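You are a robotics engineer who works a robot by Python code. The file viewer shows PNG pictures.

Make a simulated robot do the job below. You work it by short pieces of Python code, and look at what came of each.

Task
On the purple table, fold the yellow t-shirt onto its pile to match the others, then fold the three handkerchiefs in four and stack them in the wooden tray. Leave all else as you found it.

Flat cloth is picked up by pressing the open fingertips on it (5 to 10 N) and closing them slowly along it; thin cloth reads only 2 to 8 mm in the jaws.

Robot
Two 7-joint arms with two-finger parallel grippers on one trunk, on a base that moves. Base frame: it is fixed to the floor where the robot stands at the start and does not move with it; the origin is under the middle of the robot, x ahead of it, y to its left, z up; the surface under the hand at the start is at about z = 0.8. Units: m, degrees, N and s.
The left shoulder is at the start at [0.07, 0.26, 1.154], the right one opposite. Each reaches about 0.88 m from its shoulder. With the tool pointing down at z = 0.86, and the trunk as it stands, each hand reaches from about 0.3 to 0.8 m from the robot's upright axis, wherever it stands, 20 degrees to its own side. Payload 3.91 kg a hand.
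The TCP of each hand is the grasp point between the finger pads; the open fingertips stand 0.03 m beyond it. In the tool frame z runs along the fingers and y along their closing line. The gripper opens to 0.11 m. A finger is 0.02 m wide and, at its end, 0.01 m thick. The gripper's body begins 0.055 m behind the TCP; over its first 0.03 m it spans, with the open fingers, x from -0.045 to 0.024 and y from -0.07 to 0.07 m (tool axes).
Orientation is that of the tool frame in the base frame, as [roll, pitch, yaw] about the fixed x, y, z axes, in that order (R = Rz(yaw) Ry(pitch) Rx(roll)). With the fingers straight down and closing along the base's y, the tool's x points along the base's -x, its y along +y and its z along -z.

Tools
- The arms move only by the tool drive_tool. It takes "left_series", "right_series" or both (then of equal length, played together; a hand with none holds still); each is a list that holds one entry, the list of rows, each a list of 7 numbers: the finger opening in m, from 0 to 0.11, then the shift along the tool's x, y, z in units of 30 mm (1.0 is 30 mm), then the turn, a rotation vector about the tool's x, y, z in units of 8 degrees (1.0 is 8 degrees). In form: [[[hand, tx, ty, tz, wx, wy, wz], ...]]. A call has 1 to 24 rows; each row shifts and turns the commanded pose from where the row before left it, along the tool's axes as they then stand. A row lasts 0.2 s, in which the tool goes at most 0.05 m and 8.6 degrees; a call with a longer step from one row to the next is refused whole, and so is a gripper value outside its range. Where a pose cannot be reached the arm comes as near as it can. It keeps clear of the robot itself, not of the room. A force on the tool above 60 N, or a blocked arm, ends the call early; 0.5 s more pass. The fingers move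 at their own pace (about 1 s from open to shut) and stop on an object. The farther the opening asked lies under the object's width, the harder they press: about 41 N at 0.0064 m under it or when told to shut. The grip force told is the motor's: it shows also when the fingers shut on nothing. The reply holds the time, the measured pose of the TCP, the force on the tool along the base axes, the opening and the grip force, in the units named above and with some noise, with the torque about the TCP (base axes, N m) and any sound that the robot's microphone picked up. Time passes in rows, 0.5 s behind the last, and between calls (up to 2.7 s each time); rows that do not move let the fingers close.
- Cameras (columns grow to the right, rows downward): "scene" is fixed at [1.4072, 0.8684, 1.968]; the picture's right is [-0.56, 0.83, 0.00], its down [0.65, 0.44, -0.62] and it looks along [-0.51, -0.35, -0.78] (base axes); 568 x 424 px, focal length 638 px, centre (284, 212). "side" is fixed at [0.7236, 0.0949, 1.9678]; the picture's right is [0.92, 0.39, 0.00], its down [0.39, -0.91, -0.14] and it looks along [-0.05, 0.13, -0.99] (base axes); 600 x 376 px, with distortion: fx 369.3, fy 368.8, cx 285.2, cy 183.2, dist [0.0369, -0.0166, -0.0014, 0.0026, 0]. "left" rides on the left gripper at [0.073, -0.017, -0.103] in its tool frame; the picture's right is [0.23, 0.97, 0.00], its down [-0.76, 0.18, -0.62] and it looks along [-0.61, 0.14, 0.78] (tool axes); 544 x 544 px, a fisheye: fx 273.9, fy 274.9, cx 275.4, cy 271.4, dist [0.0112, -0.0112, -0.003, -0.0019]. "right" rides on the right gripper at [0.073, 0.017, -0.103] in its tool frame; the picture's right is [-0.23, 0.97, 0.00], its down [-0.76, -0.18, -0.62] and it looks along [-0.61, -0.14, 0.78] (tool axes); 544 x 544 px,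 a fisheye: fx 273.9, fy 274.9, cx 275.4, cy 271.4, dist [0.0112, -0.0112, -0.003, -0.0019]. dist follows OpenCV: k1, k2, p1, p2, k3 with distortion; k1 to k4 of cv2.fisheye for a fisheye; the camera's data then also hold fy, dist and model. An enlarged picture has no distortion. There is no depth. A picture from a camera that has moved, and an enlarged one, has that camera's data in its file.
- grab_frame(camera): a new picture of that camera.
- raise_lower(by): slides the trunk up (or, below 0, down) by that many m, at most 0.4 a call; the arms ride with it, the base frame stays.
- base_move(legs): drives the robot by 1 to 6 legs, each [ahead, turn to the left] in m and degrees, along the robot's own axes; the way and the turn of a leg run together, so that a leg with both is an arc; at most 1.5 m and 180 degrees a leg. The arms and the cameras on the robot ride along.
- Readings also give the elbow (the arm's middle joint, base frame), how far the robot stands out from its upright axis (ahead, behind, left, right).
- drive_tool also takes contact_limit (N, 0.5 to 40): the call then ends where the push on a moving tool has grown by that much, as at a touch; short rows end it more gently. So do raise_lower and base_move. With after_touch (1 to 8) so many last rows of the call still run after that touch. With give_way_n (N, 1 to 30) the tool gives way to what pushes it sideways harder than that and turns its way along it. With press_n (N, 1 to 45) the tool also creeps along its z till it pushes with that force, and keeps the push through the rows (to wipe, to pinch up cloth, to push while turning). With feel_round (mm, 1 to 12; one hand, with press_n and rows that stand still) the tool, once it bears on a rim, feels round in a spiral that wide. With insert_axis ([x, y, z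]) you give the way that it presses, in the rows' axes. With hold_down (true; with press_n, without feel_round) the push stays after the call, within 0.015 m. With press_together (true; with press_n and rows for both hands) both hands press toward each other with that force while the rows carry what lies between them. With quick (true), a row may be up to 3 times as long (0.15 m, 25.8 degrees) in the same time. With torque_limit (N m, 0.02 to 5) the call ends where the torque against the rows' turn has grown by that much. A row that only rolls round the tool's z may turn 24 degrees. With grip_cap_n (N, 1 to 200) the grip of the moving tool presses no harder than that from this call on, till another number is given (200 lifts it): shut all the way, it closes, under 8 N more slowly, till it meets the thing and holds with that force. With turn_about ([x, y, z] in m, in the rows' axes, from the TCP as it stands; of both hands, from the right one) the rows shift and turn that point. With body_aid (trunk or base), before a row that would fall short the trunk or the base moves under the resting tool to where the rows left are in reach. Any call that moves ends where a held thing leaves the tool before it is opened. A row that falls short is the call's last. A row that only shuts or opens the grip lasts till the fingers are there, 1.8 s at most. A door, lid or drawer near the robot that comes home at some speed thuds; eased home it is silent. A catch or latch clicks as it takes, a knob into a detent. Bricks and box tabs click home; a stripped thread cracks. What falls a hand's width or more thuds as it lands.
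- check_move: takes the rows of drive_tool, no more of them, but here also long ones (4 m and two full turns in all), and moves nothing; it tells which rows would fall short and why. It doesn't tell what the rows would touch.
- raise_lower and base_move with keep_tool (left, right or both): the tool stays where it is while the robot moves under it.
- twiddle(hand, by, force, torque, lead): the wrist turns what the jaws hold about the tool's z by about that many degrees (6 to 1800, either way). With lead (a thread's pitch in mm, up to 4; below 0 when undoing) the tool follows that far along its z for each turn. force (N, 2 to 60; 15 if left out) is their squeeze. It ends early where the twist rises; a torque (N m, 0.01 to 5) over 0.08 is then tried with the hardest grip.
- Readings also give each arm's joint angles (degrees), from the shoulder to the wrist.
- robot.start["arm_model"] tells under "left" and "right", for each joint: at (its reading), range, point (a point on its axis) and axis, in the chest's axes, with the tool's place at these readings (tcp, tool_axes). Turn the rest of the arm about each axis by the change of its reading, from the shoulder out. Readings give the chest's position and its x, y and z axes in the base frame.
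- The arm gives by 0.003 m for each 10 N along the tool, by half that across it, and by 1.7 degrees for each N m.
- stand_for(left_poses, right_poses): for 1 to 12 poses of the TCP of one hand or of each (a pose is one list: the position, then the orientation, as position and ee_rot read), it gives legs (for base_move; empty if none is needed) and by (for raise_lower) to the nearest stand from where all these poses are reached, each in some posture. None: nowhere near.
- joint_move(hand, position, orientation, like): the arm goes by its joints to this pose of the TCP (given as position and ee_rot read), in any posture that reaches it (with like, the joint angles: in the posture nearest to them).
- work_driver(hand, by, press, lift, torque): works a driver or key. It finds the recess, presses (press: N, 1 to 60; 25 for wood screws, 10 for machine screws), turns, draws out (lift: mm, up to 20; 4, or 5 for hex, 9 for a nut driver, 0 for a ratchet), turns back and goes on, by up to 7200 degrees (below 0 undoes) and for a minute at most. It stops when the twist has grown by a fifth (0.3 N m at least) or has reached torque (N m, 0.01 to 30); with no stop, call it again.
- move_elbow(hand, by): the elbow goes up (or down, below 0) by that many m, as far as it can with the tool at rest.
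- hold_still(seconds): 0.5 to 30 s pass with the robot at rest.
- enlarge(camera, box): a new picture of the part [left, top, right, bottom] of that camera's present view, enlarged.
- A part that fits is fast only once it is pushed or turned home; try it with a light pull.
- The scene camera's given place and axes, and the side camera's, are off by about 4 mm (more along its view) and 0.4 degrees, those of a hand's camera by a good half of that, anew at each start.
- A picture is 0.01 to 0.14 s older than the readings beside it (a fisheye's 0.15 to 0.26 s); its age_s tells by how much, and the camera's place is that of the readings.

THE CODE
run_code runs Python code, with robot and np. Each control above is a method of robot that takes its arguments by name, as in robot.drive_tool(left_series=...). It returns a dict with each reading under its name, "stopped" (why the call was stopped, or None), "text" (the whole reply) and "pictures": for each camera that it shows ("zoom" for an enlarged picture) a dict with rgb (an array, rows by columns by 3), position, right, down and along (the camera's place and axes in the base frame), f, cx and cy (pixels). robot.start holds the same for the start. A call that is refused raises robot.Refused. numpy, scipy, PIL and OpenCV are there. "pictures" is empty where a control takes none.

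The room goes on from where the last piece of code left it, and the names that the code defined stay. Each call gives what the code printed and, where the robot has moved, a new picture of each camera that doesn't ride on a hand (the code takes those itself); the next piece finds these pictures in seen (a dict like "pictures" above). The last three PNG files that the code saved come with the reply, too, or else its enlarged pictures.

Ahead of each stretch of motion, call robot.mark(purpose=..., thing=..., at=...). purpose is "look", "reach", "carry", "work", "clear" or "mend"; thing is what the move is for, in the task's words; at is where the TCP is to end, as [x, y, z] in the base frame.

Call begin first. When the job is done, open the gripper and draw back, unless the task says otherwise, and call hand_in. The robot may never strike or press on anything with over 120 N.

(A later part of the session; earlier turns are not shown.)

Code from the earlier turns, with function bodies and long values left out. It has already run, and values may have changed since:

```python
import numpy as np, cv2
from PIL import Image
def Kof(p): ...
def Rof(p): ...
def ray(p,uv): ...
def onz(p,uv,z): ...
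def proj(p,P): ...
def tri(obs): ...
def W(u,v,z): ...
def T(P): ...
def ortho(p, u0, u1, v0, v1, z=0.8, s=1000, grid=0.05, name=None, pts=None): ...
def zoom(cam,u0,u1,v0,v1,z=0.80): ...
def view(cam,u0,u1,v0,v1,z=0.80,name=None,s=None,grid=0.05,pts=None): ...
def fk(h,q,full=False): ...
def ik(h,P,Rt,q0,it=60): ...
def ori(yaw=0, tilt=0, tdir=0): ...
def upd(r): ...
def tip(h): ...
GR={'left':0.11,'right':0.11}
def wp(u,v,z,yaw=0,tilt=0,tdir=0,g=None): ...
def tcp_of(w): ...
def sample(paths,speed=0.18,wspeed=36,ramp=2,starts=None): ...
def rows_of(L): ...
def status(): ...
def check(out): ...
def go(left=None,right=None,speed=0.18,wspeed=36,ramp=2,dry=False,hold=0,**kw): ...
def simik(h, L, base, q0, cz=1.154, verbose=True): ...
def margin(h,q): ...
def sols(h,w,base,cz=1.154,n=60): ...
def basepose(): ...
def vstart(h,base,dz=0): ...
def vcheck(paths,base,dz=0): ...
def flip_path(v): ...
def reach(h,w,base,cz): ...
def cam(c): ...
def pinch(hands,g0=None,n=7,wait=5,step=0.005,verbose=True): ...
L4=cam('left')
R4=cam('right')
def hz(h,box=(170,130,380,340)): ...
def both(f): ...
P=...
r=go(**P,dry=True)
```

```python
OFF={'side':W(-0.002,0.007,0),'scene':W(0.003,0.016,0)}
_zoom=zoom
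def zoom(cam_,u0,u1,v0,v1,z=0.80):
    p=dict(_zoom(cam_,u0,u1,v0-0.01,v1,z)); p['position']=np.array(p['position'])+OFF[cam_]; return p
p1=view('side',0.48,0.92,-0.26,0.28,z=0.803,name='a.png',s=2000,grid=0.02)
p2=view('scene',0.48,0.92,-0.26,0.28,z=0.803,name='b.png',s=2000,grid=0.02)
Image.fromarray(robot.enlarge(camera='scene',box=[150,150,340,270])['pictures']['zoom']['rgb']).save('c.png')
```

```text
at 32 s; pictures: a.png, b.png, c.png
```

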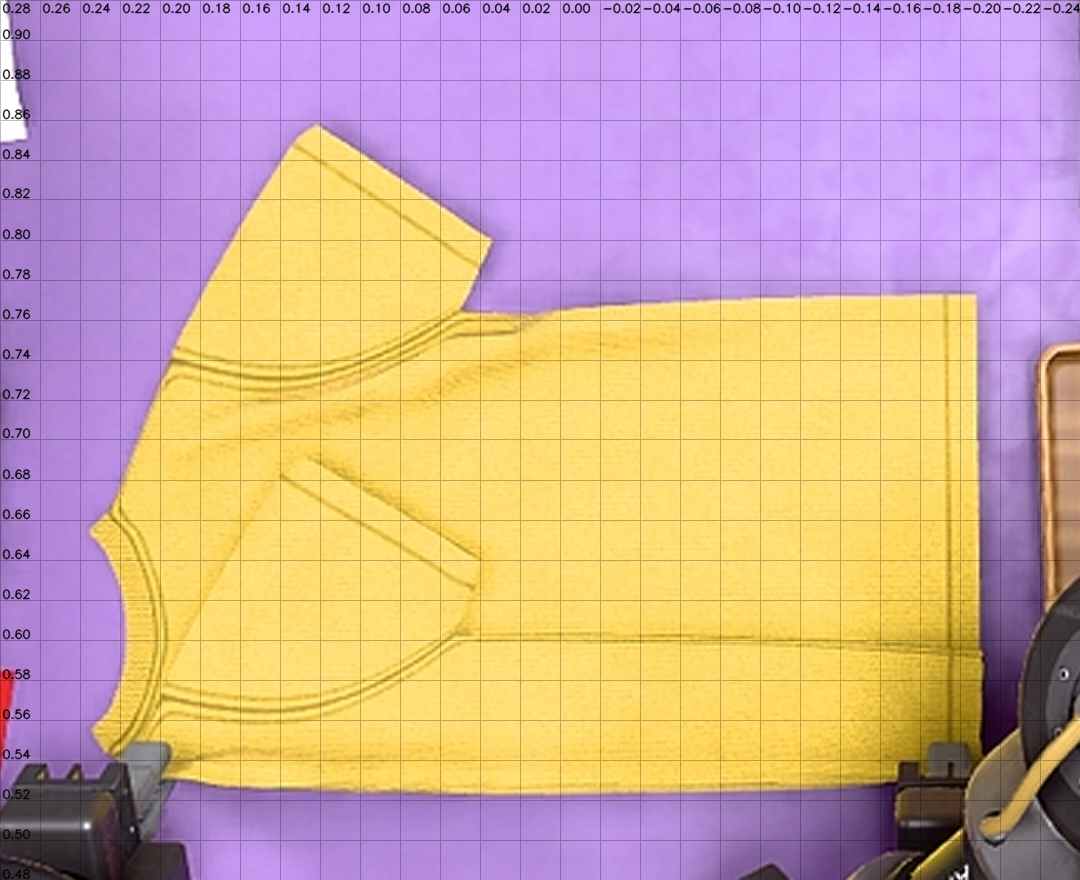

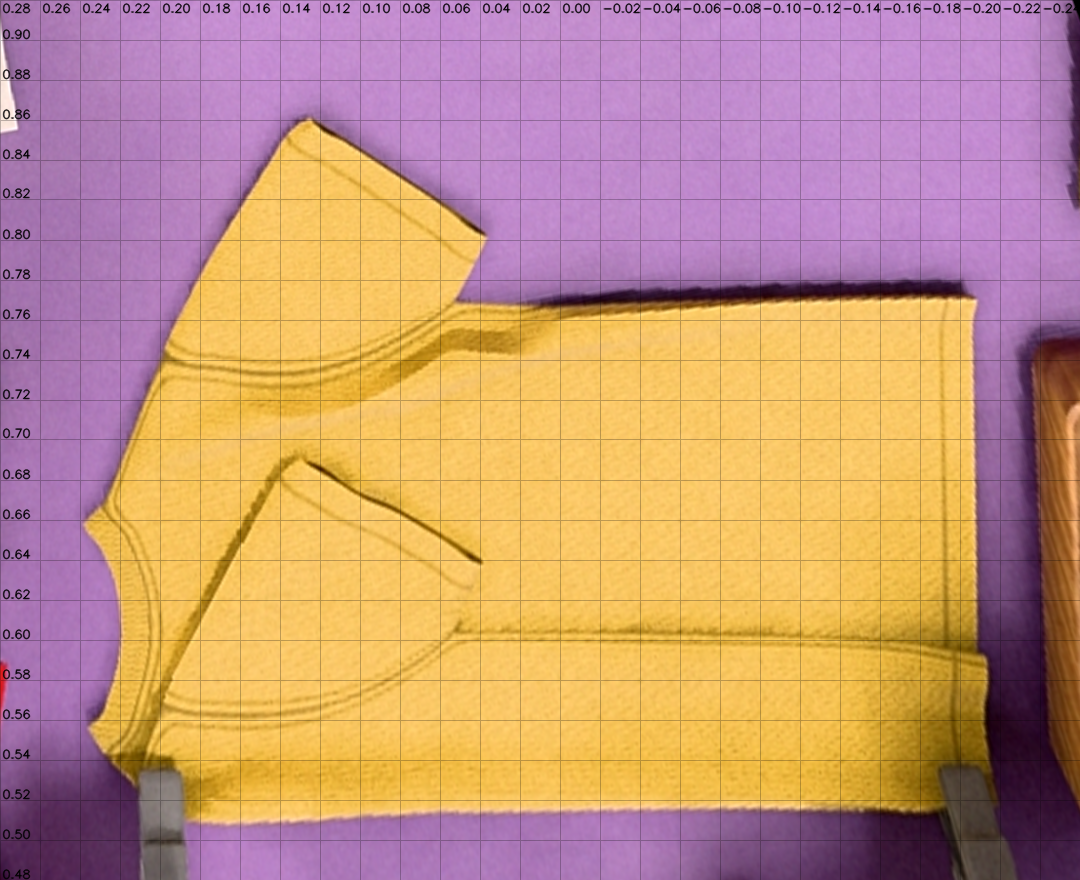

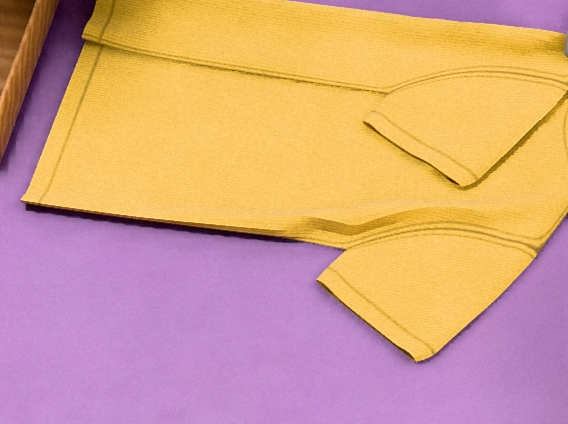

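```python
robot.mark(purpose='clear',thing='yellow t-shirt',at=list(W(0.51,0.198,0.89)))
def release(hands,g=0.03,n=2):
    r=upd(robot.drive_tool(**{h+'_series':[[[g,0,0,0,0,0,0]]*n] for h in hands}))
    for h in hands: GR[h]=g
    return r
release(['left','right'],0.028,1); status()
robot.mark(purpose='reach',thing='yellow t-shirt',at=list(W(0.83,0.107,0.835)))
PL=[wp(0.524,0.197,0.855,-90,22),wp(0.62,0.17,0.90,-125,15,g=0.032),wp(0.823,0.107,0.86,-180,10)]
PR=[wp(0.524,-0.197,0.855,-90,22),wp(0.60,-0.19,0.90,-125,10,g=0.032),wp(0.758,-0.18,0.86,-180,0)]
r=go(left=PL,right=PR,dry=True)
if 'every row' in r['text']:
    go(left=PL,right=PR); status()
    L3=cam('left');R3=cam('right')
    i1=ortho(L3,0.66,0.92,0.0,0.24,z=0.803,s=2400,grid=0.02,pts=[(0.832,0.107)])
    i2=ortho(R3,0.66,0.92,-0.28,-0.06,z=0.803,s=2400,grid=0.02,pts=[(0.758,-0.18)])
    Image.fromarray(np.hstack([i1,i2])).save('a.png')
    view('side',0.48,0.92,-0.26,0.28,z=0.803,name='b.png',s=2000,grid=0.02)
```

```text
left tip [0.5405 0.1968 0.816 ] z [ 0.42 -0.   -0.91] x [0. 1. 0.] gap 0.028 gf 0.0 F [0.1, -0.1, 0.2] q [79.3, 23.1, -131.5, 133.4, -71.7, -61.4, 112.3] elb [0.58 0.36 1.19]
right tip [ 0.5397 -0.1967  0.8167] z [ 0.42  0.   -0.91] x [0.01 1.   0.  ] gap 0.028 gf 0.0 F [0.0, 0.2, 0.1] q [83.7, 1.2, -139.5, 131.2, -74.7, -55.4, -42.6] elb [ 0.61 -0.28  1.21]
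t 32.6 base uv [ 0.1664 -0.0339] hd 0.3000000000000007 chest z 1.2728 stopped None
17 rows; every row is in reach
left tip [0.8228 0.1088 0.8605] z [ 0.17 -0.01 -0.99] x [0.99 0.01 0.17] gap 0.0311 gf 0.1 F [0.7, 0.2, 0.5] q [91.7, 6.1, -127.2, 64.0, -51.5, 8.2, -26.5] elb [0.61 0.25 1.26]
right tip [ 0.7576 -0.179   0.8598] z [ 0.  0. -1.] x [1.   0.01 0.  ] gap 0.0311 gf 0.0 F [-0.2, 0.1, 0.2] q [91.1, 10.5, -121.4, 72.7, -60.3, 9.9, -25.5] elb [ 0.61 -0.33  1.26]
t 36.7 base uv [ 0.1664 -0.0339] hd 0.3000000000000007 chest z 1.2727 stopped None
at 37 s; pictures: scene, side, a.png, b.png
```

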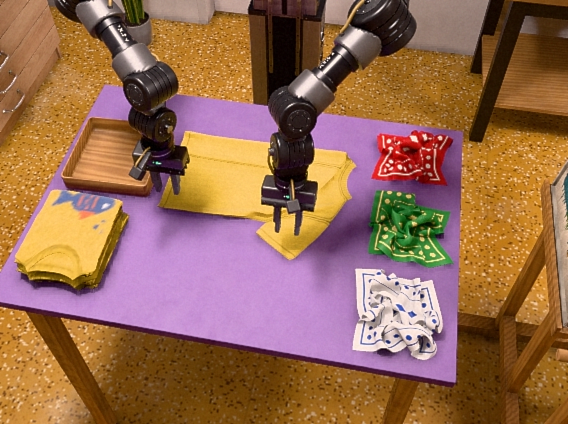

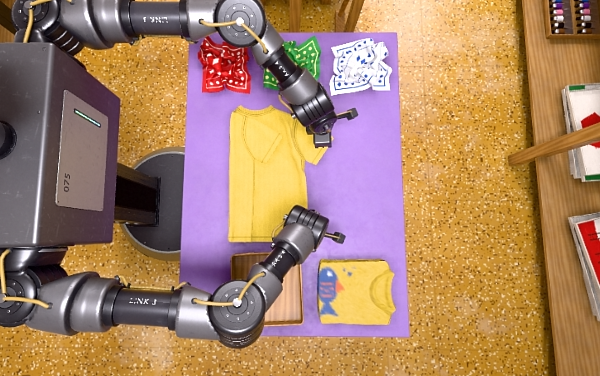

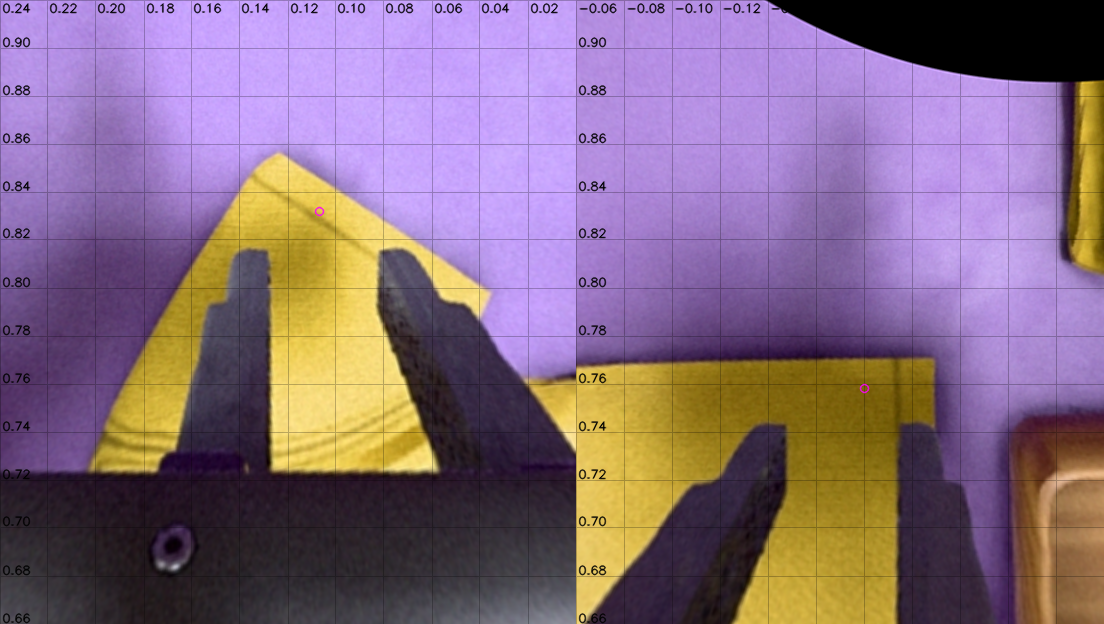

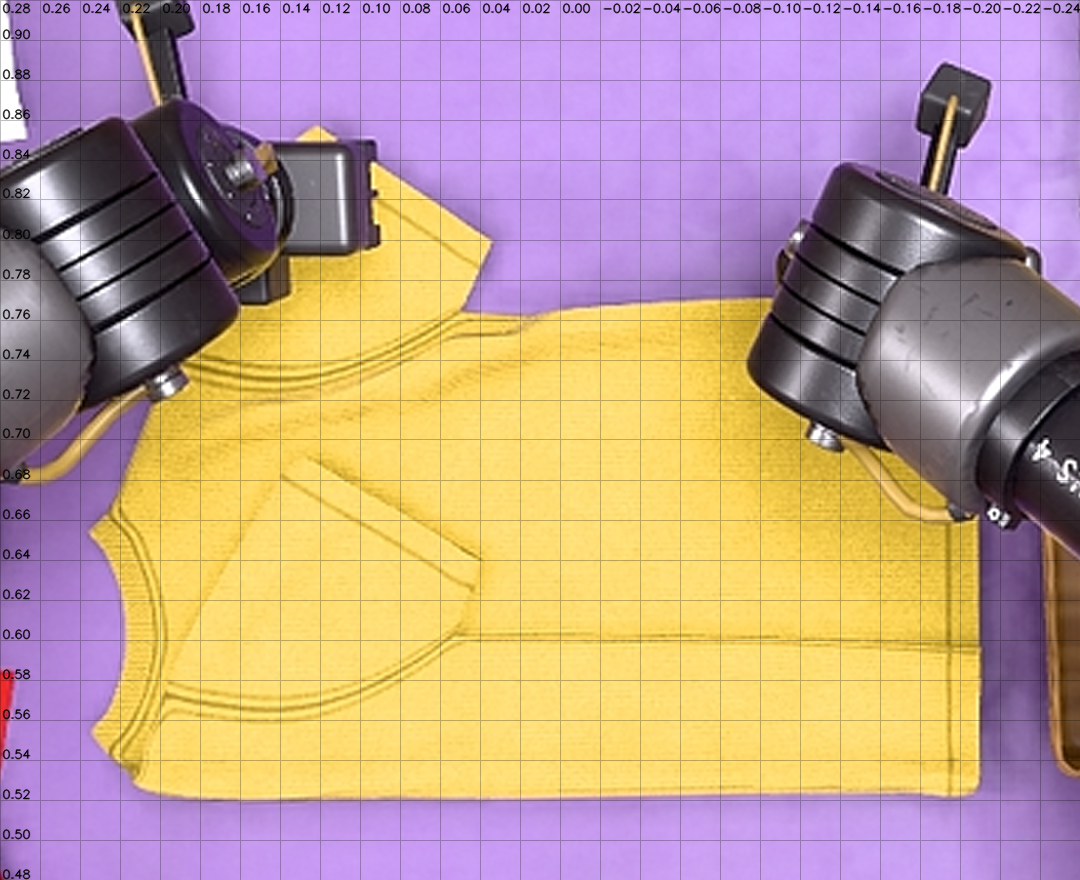

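```python
def pinch(hands,shift=None,n=7,wait=4,step=0.005,verbose=True):
    kw={}; shift=shift or {}
    g0=max(GR[h] for h in hands); k=max(2,int(np.ceil((g0-0.012)/step)))
    for h in hands:
        gs=np.r_[np.linspace(GR[h],0.012,k+1),0.0]; fr=-np.diff(gs)/GR[h]
        d=tip(h)[1].T@np.array(shift.get(h,(0,0,0)),float)/0.03
        kw[h+'_series']=[[[GR[h],0,0,0,0,0,0]]*wait+[[float(g)]+[float(x) for x in d*f]+[0,0,0] for g,f in zip(gs[1:],fr)]+[[0,0,0,0,0,0,0]]*2]
    r=upd(robot.drive_tool(press_n=n,**kw))
    for h in hands: GR[h]=0.0
    if r['stopped']: print(r['text'])
    if verbose: status()
    return r
def hands_png(name='a.png',box=(130,90,420,380)):
    Image.fromarray(np.hstack([hz('left',box)['rgb'],hz('right',box)['rgb']])).save(name)
go(left=[wp(0.833,0.108,0.808,-180,10)],right=[wp(0.761,-0.181,0.808,-180,0)],speed=0.12)
pinch(['left','right'],shift={'right':(0,0.012,0),'left':(0,-0.004,0)})
hands_png()
```

```text
left tip [0.8347 0.1046 0.8029] z [ 0.17  0.01 -0.98] x [ 0.98 -0.    0.17] gap 0.0036 gf 10.5 F [-0.6, 1.7, 7.1] q [83.0, 1.0, -128.0, 48.5, -49.9, 9.8, -33.4] elb [0.61 0.21 1.21]
right tip [ 0.7609 -0.1702  0.8032] z [ 0. -0. -1.] x [ 1.   -0.01  0.  ] gap 0.0028 gf 6.0 F [0.9, -1.7, 9.7] q [84.4, 6.6, -123.4, 63.0, -56.9, 9.5, -28.5] elb [ 0.61 -0.31  1.22]
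t 40.6 base uv [ 0.1664 -0.0339] hd 0.3000000000000007 chest z 1.273 stopped None
at 41 s; pictures: scene, side, a.png
```

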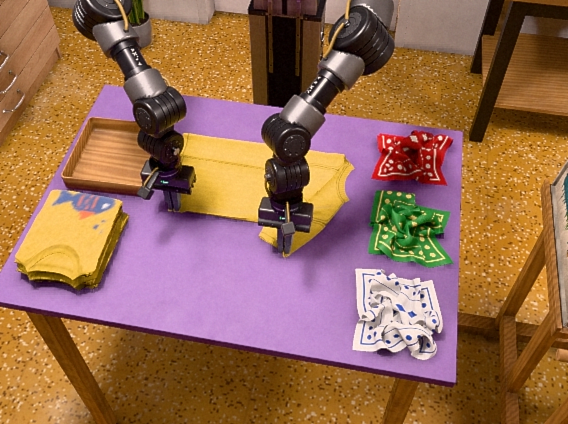

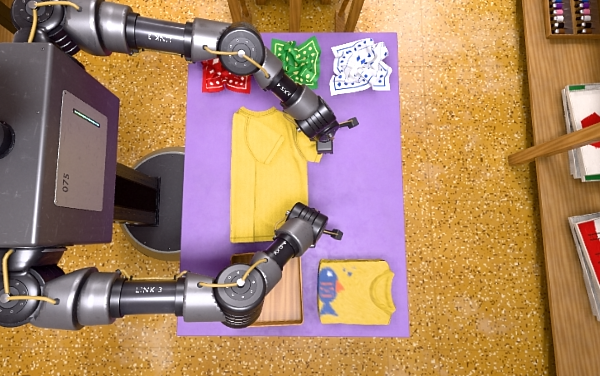

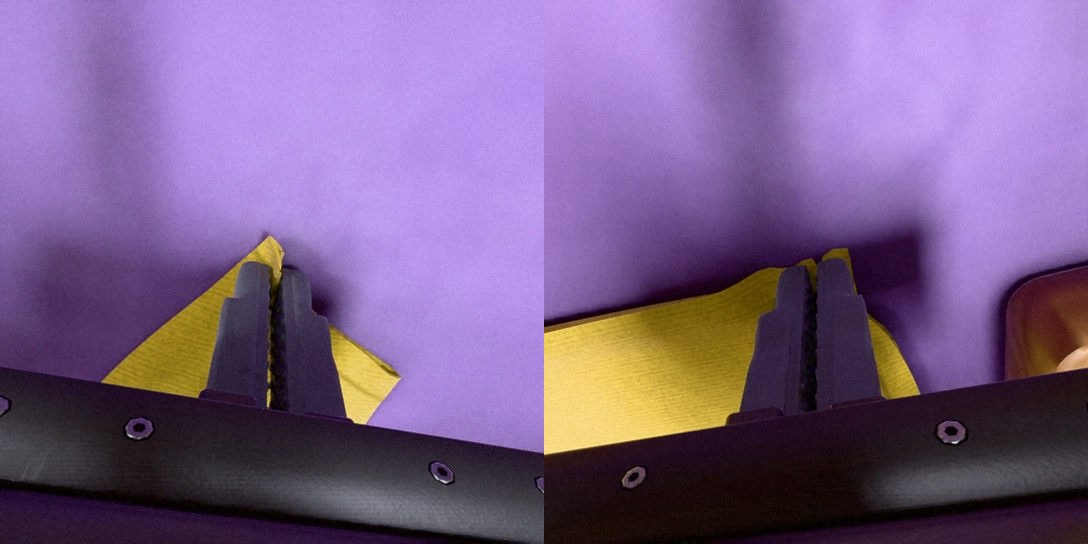

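```python
robot.mark(purpose='work',thing='yellow t-shirt',at=list(W(0.56,0.105,0.845)))
PL=[wp(0.805,0.105,0.865,-180,14),wp(0.70,0.105,0.925,-180,26),wp(0.612,0.105,0.872,-180,35),wp(0.577,0.105,0.823,-180,38)]
PR=[wp(0.747,-0.170,0.834,-180,8),wp(0.70,-0.170,0.860,-180,20),wp(0.665,-0.170,0.838,-180,28),wp(0.650,-0.170,0.818,-180,30)]
r=go(left=PL,right=PR,dry=True,speed=0.12)
if 'every row' in r['text']:
    go(left=PL,right=PR,speed=0.12); status(); hands_png()
    view('side',0.48,0.80,-0.26,0.28,z=0.806,name='b.png',s=2000,grid=0.02)
    Image.fromarray(robot.enlarge(camera='scene',box=[150,90,370,230])['pictures']['zoom']['rgb']).save('c.png')
```

```text
18 rows; left hand would fall short: row 17 (row 17: joint 3, 5 at its end (1 is at the shoulder); short by 0.008 m and 1.0 degrees; another posture of the arm reaches the last pose; with body_aid the robot looks for a place from which the rows are in reach)
at 41 s; pictures: scene, side
```

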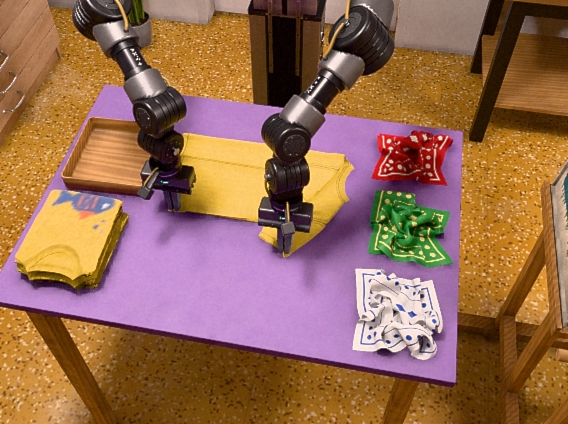

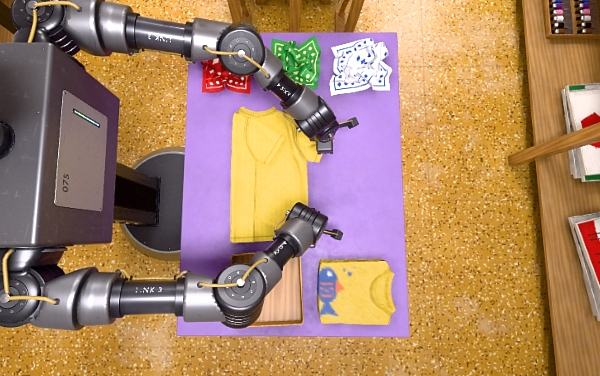

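```python
def ok(left=None,right=None,**kw):
    r=go(left=left,right=right,dry=True,**kw); return 'every row' in r['text']
PL=[wp(0.805,0.105,0.865,-180,14),wp(0.70,0.105,0.925,-180,24),wp(0.612,0.105,0.872,-180,29),wp(0.577,0.105,0.823,-180,30)]
if ok(PL,PR,speed=0.12):
    go(left=PL,right=PR,speed=0.12); status(); hands_png()
    view('side',0.48,0.80,-0.26,0.28,z=0.806,name='b.png',s=2000,grid=0.02)
    Image.fromarray(robot.enlarge(camera='scene',box=[150,90,370,230])['pictures']['zoom']['rgb']).save('c.png')
```

```text
17 rows; every row is in reach
left tip [0.5771 0.1045 0.8192] z [ 0.5  -0.   -0.86] x [0.86 0.   0.5 ] gap 0.0034 gf 10.6 F [0.6, 0.1, 0.5] q [83.2, 0.1, -135.8, 124.6, -76.4, -55.5, 43.2] elb [0.61 0.21 1.21]
right tip [ 0.6502 -0.1694  0.8159] z [ 0.49  0.   -0.87] x [0.87 0.   0.49] gap 0.0028 gf 5.7 F [0.5, 0.4, 1.3] q [83.4, 12.4, -127.1, 113.2, -61.4, -49.6, 10.0] elb [ 0.61 -0.35  1.21]
t 44.5 base uv [ 0.1664 -0.0339] hd 0.3000000000000007 chest z 1.2737 stopped None
at 44 s; pictures: scene, side, a.png, b.png, c.png
```

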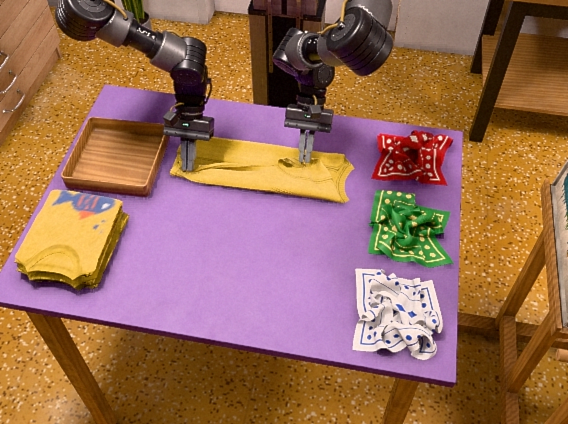

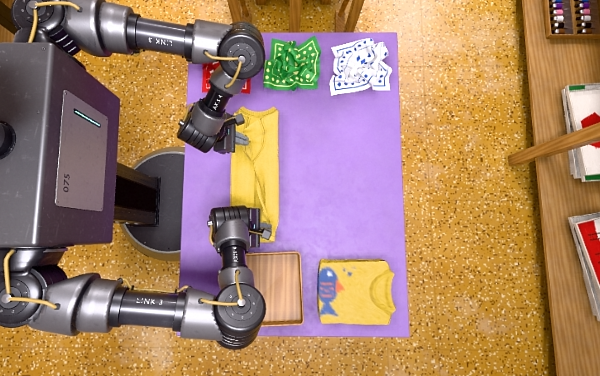

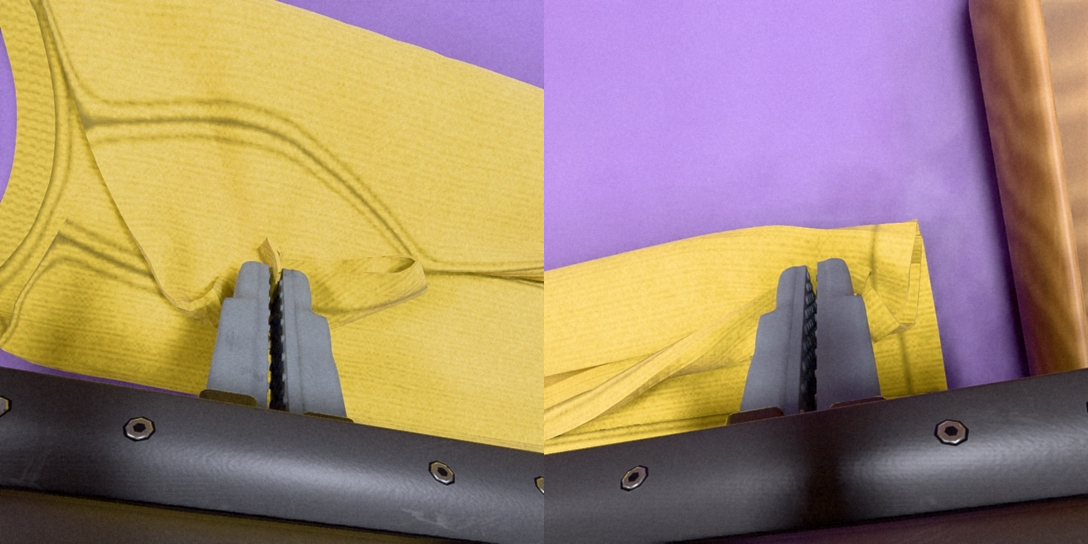

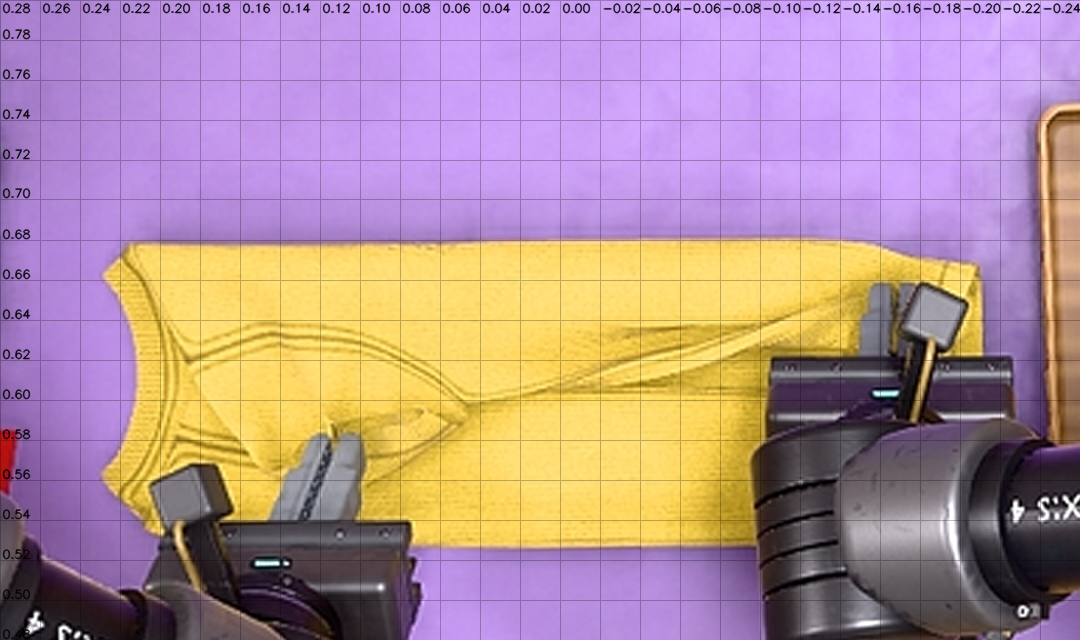

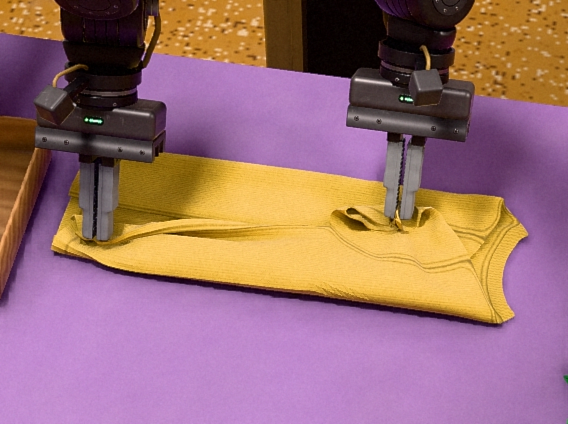

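```python
robot.mark(purpose='mend',thing='yellow t-shirt',at=list(W(0.595,0.105,0.86)))
PL=[wp(0.64,0.105,0.885,-180,33),wp(0.725,0.105,0.91,-180,38),wp(0.665,0.105,0.882,-180,43),wp(0.617,0.105,0.838,-180,45)]
PR=[wp(0.68,-0.170,0.842,-180,35),wp(0.73,-0.170,0.842,-180,42),wp(0.70,-0.170,0.842,-180,48),wp(0.678,-0.170,0.835,-180,50)]
if ok(PL,PR,speed=0.12):
    go(left=PL,right=PR,speed=0.12); status(); hands_png()
    view('side',0.48,0.80,-0.26,0.28,z=0.806,name='b.png',s=2000,grid=0.02)
    Image.fromarray(robot.enlarge(camera='scene',box=[150,90,370,230])['pictures']['zoom']['rgb']).save('c.png')
```

```text
16 rows; left hand would fall short: row 15 (row 15: joint 3, 5 at its end (1 is at the shoulder); short by 0.017 m and 1.0 degrees; another posture of the arm reaches the last pose; with body_aid the robot looks for a place from which the rows are in reach)
at 44 s; pictures: scene, side
```

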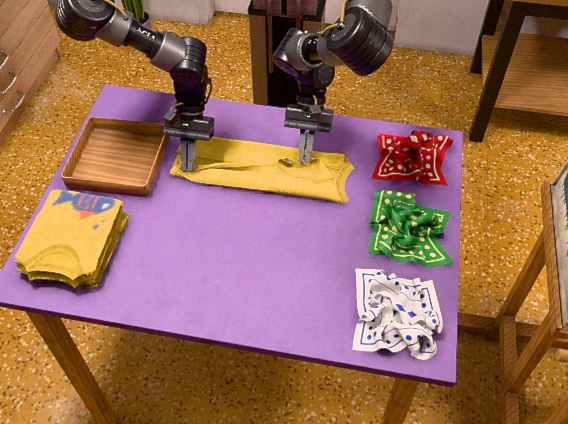

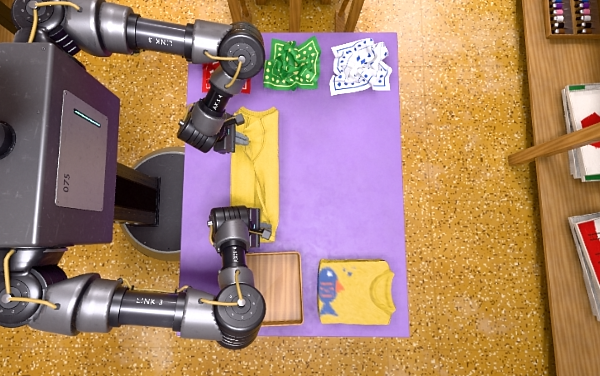

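```python
robot.mark(purpose='mend',thing='yellow t-shirt',at=list(W(0.595,0.11,0.86)))
PL=[wp(0.64,0.105,0.885,-180,33,-5),wp(0.725,0.105,0.91,-180,38,-10),wp(0.665,0.105,0.882,-180,43,-14),wp(0.617,0.105,0.838,-180,45,-16)]
if ok(PL,PR,speed=0.12):
    go(left=PL,right=PR,speed=0.12); status(); hands_png()
    view('side',0.48,0.80,-0.26,0.28,z=0.806,name='b.png',s=2000,grid=0.02)
    Image.fromarray(robot.enlarge(camera='scene',box=[150,90,370,230])['pictures']['zoom']['rgb']).save('c.png')
```

```text
16 rows; every row is in reach
left tip [0.6162 0.1046 0.8374] z [ 0.68 -0.19 -0.71] x [0.73 0.07 0.68] gap 0.0034 gf 10.0 F [0.5, 0.1, 0.6] q [76.2, 25.1, -146.4, 125.6, 35.5, -75.1, -72.1] elb [0.57 0.37 1.16]
right tip [ 0.678  -0.1702  0.834 ] z [ 0.77 -0.   -0.64] x [0.64 0.   0.77] gap 0.0025 gf 5.3 F [0.0, -0.2, 0.1] q [81.3, -1.8, -139.8, 111.5, -84.3, -68.7, 48.7] elb [ 0.61 -0.26  1.19]
t 48.2 base uv [ 0.1664 -0.0339] hd 0.3000000000000007 chest z 1.2734 stopped None
at 49 s; pictures: scene, side, a.png, b.png, c.png
```

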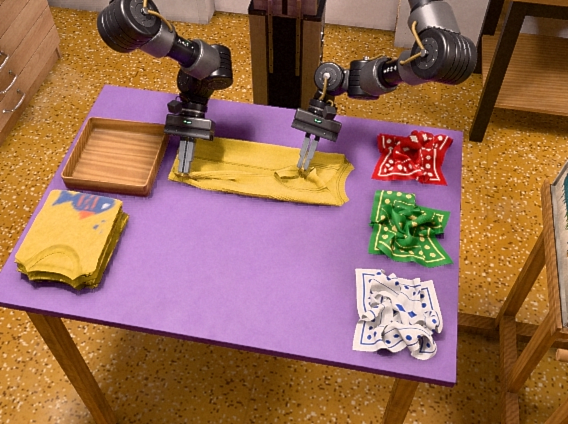

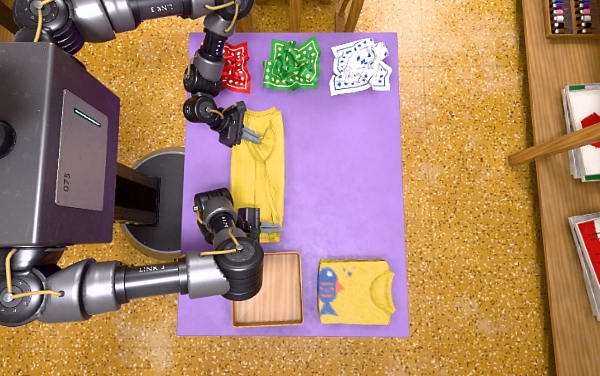

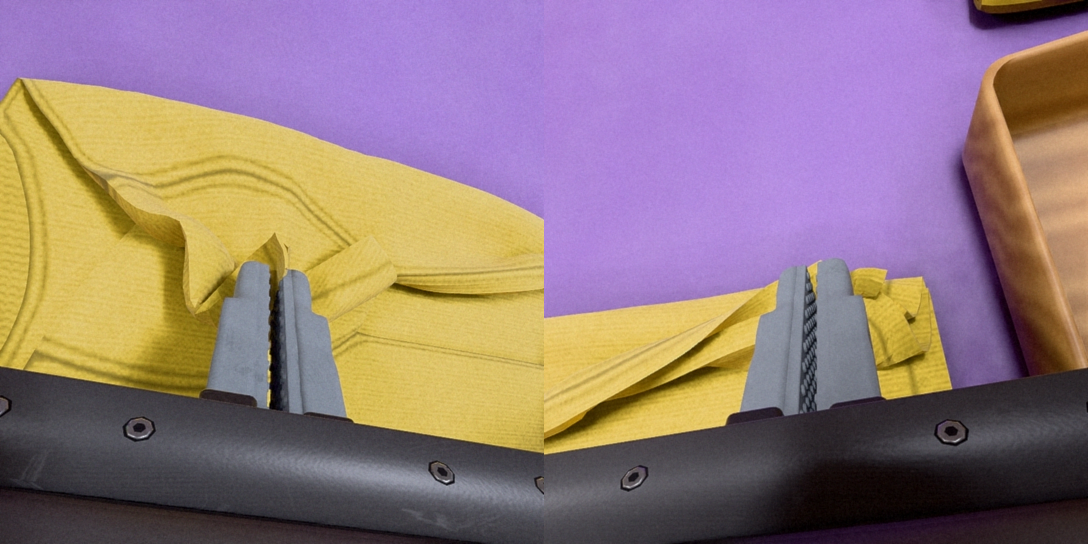

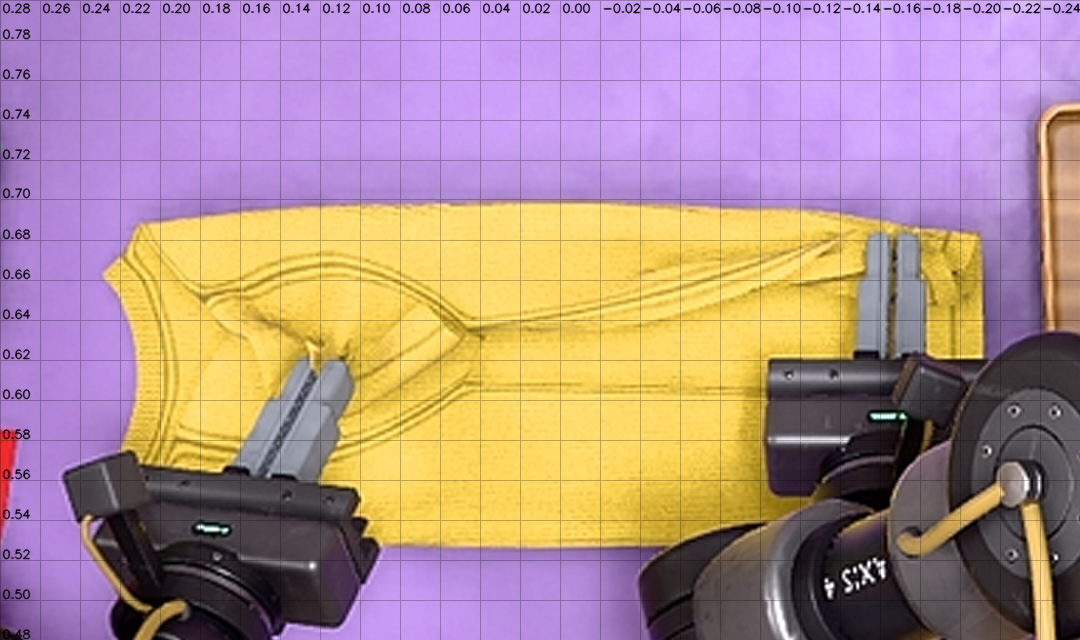

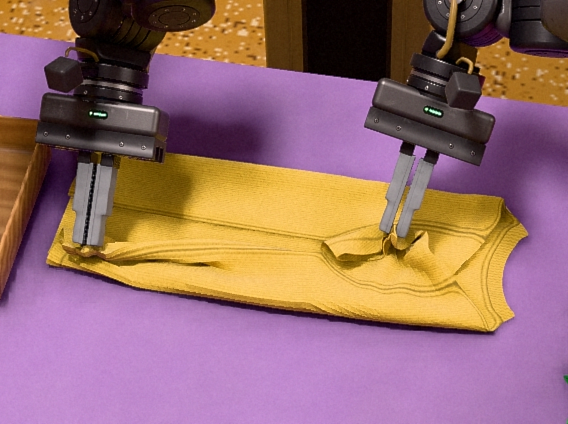

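```python
robot.mark(purpose='clear',thing='yellow t-shirt',at=list(W(0.55,0.12,0.88)))
release(['left','right'],0.032,1); hands_png()
view('side',0.48,0.80,-0.26,0.28,z=0.806,name='b.png',s=2000,grid=0.02)
Image.fromarray(robot.enlarge(camera='scene',box=[150,90,370,230])['pictures']['zoom']['rgb']).save('c.png')
```

```text
at 50 s; pictures: scene, side, a.png, b.png, c.png
```

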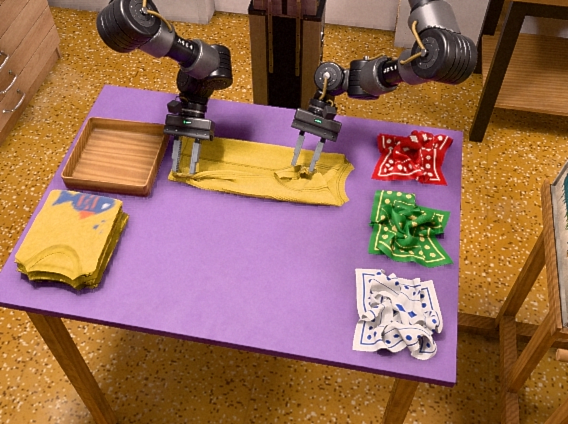

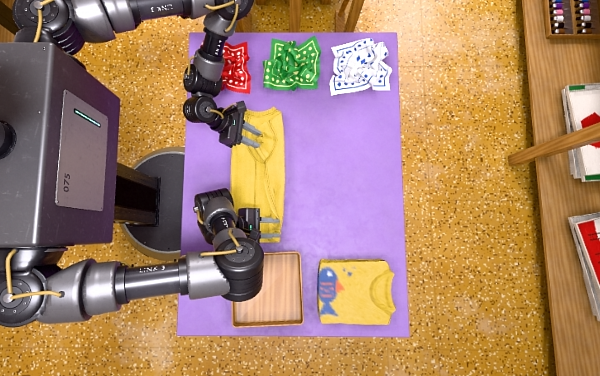

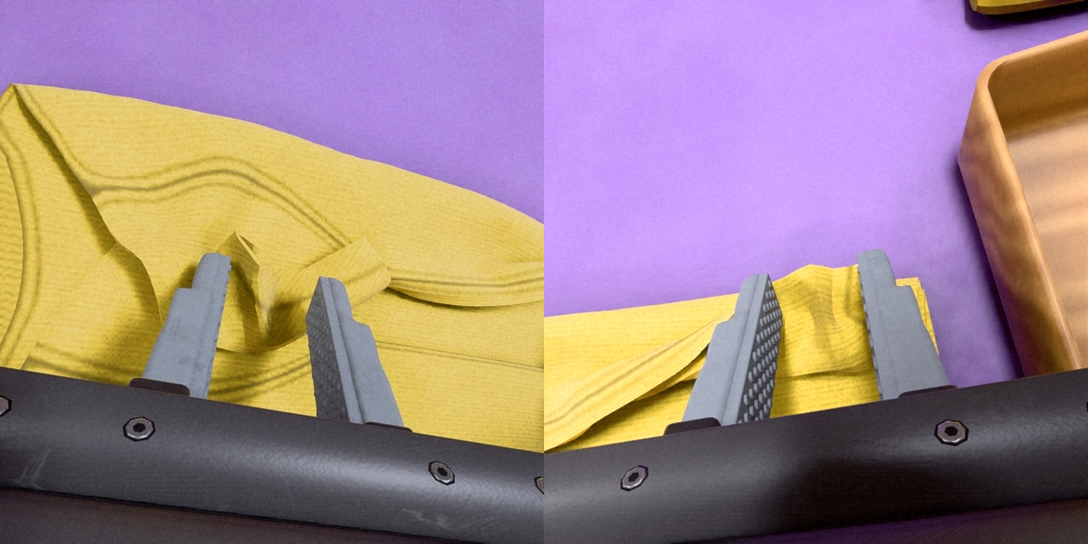

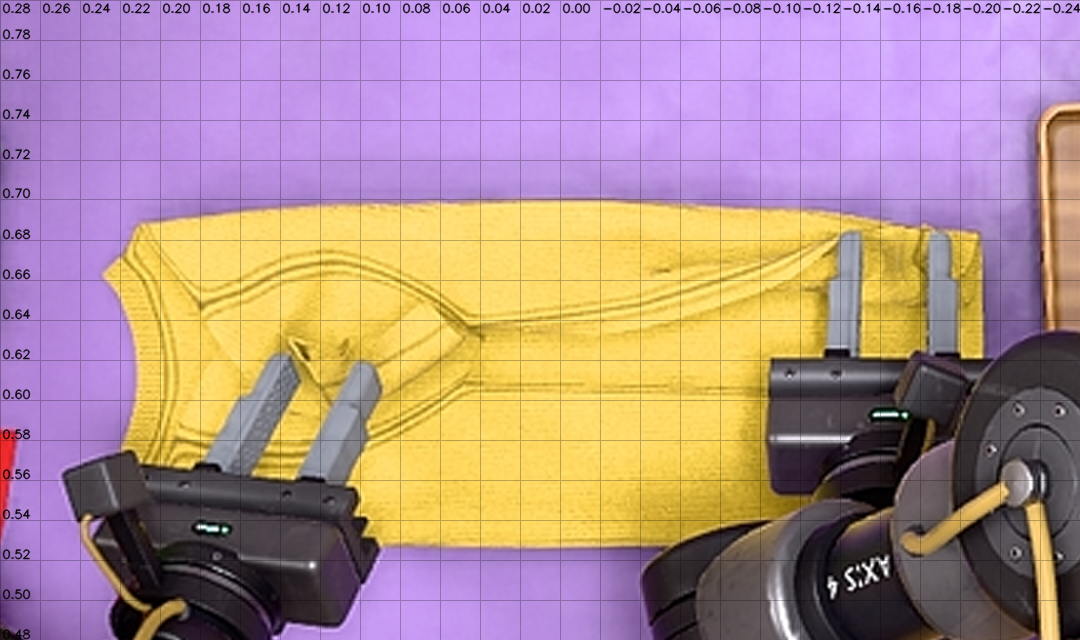

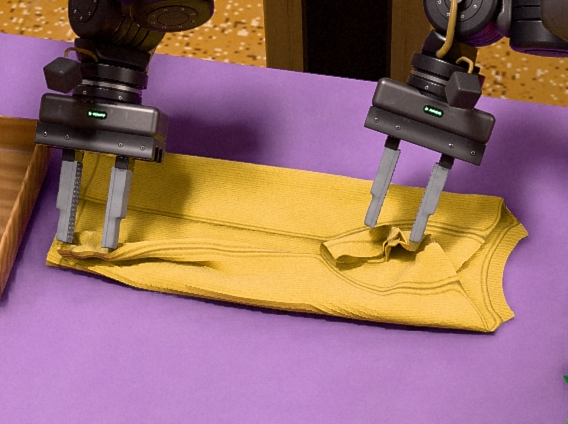

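```python
PL=[wp(0.59,0.11,0.834,-180,35,-20),wp(0.555,0.115,0.834,-180,22,-25),wp(0.53,0.15,0.90,-180,5,-25)]
PR=[wp(0.65,-0.168,0.830,-180,40),wp(0.61,-0.166,0.830,-180,25),wp(0.56,-0.15,0.90,-180,5)]
if ok(PL,PR,speed=0.12):
    go(left=PL,right=PR,speed=0.12); status()
    Image.fromarray(np.hstack([cam('left')['rgb'],cam('right')['rgb']])).save('a.png')
    view('side',0.48,0.80,-0.26,0.28,z=0.806,name='b.png',s=2000,grid=0.02)
    Image.fromarray(robot.enlarge(camera='scene',box=[150,90,370,230])['pictures']['zoom']['rgb']).save('c.png')
```

```text
10 rows; every row is in reach
left tip [0.5297 0.1505 0.8996] z [ 0.08 -0.04 -1.  ] x [1.   0.01 0.08] gap 0.0325 gf 0.1 F [0.1, -0.2, 0.5] q [92.6, 25.6, -115.7, 135.8, -69.7, -20.9, 16.7] elb [0.59 0.37 1.28]
right tip [ 0.5595 -0.1502  0.9008] z [ 0.09  0.01 -1.  ] x [1.   0.   0.09] gap 0.0316 gf 0.0 F [0.0, 0.2, 0.0] q [96.8, 12.3, -118.7, 126.2, -65.2, -15.2, 20.4] elb [ 0.61 -0.35  1.3 ]
t 52.3 base uv [ 0.1664 -0.0339] hd 0.3000000000000007 chest z 1.2731 stopped None
at 52 s; pictures: scene, side, a.png, b.png, c.png
```

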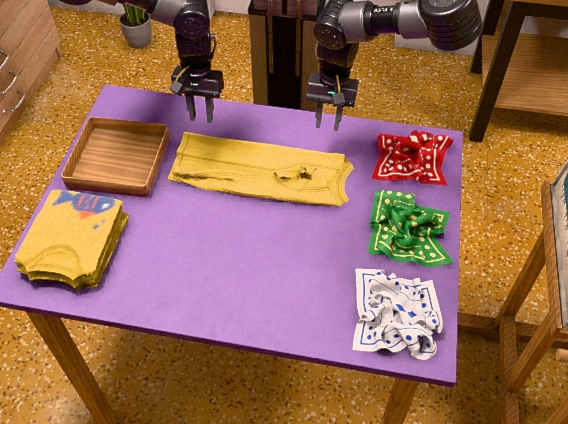

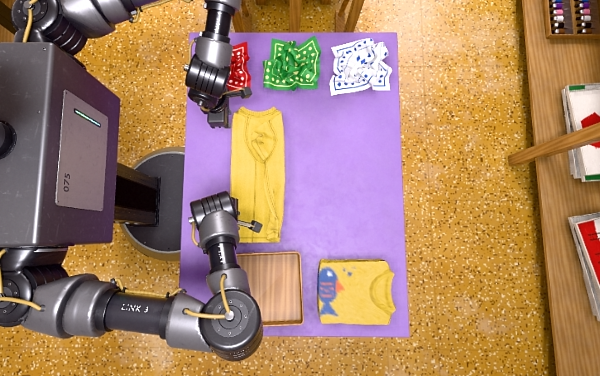

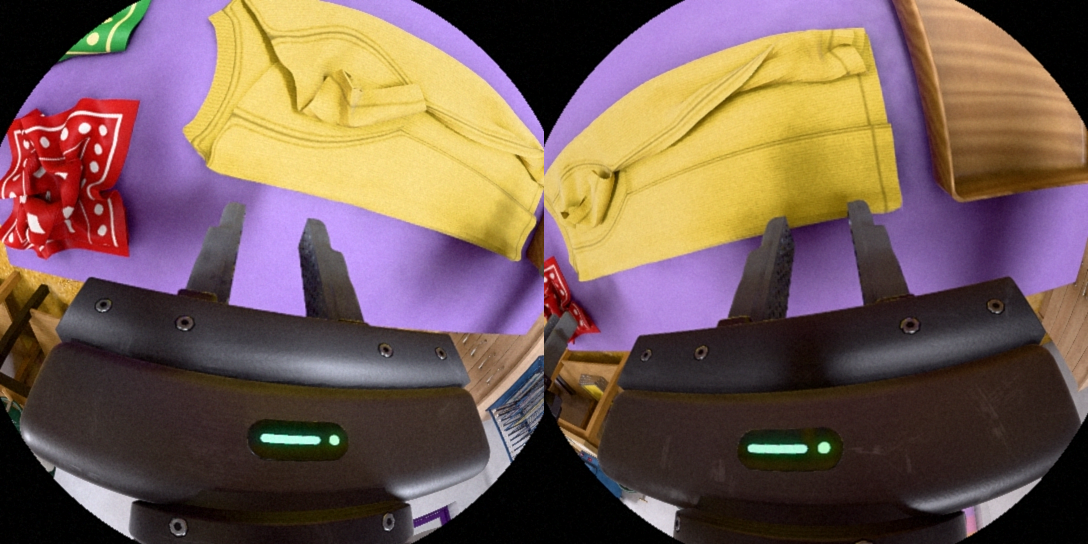

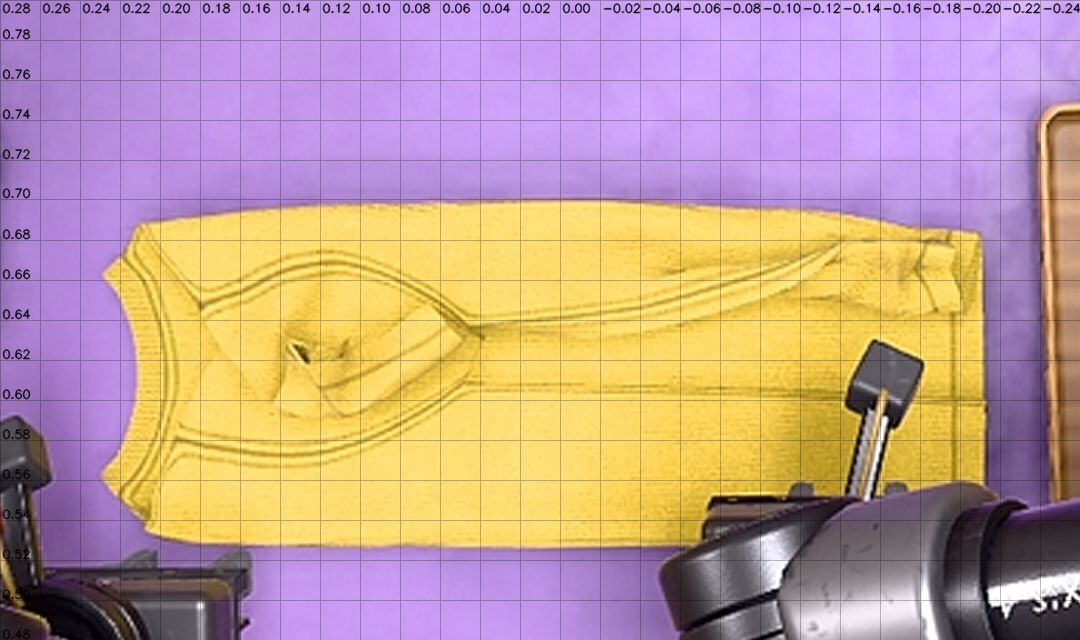

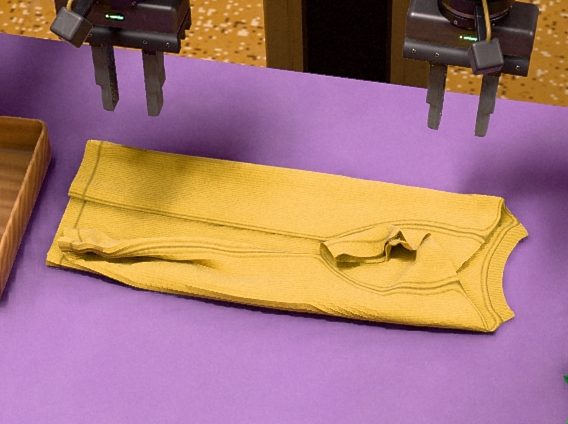

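```python
za=hz('left',(230,0,450,160)); zb=hz('right',(130,0,350,160))
zc1=robot.enlarge(camera='scene',box=[262,148,342,208])['pictures']['zoom']; zc2=robot.enlarge(camera='scene',box=[160,145,240,205])['pictures']['zoom']
Image.fromarray(np.hstack([za['rgb'],zb['rgb']])).save('a.png')
Image.fromarray(np.hstack([zc1['rgb'],zc2['rgb']])).save('b.png')
pa=zoom('side',0.56,0.71,0.0,0.22); pb=zoom('side',0.56,0.71,-0.23,-0.03)
Image.fromarray(np.hstack([ortho(pa,0.55,0.72,0.02,0.21,0.812,3200,0.02),ortho(pb,0.55,0.72,-0.23,-0.04,0.812,3200,0.02)])).save('c.png')
```

```text
at 52 s; pictures: a.png, b.png, c.png
```

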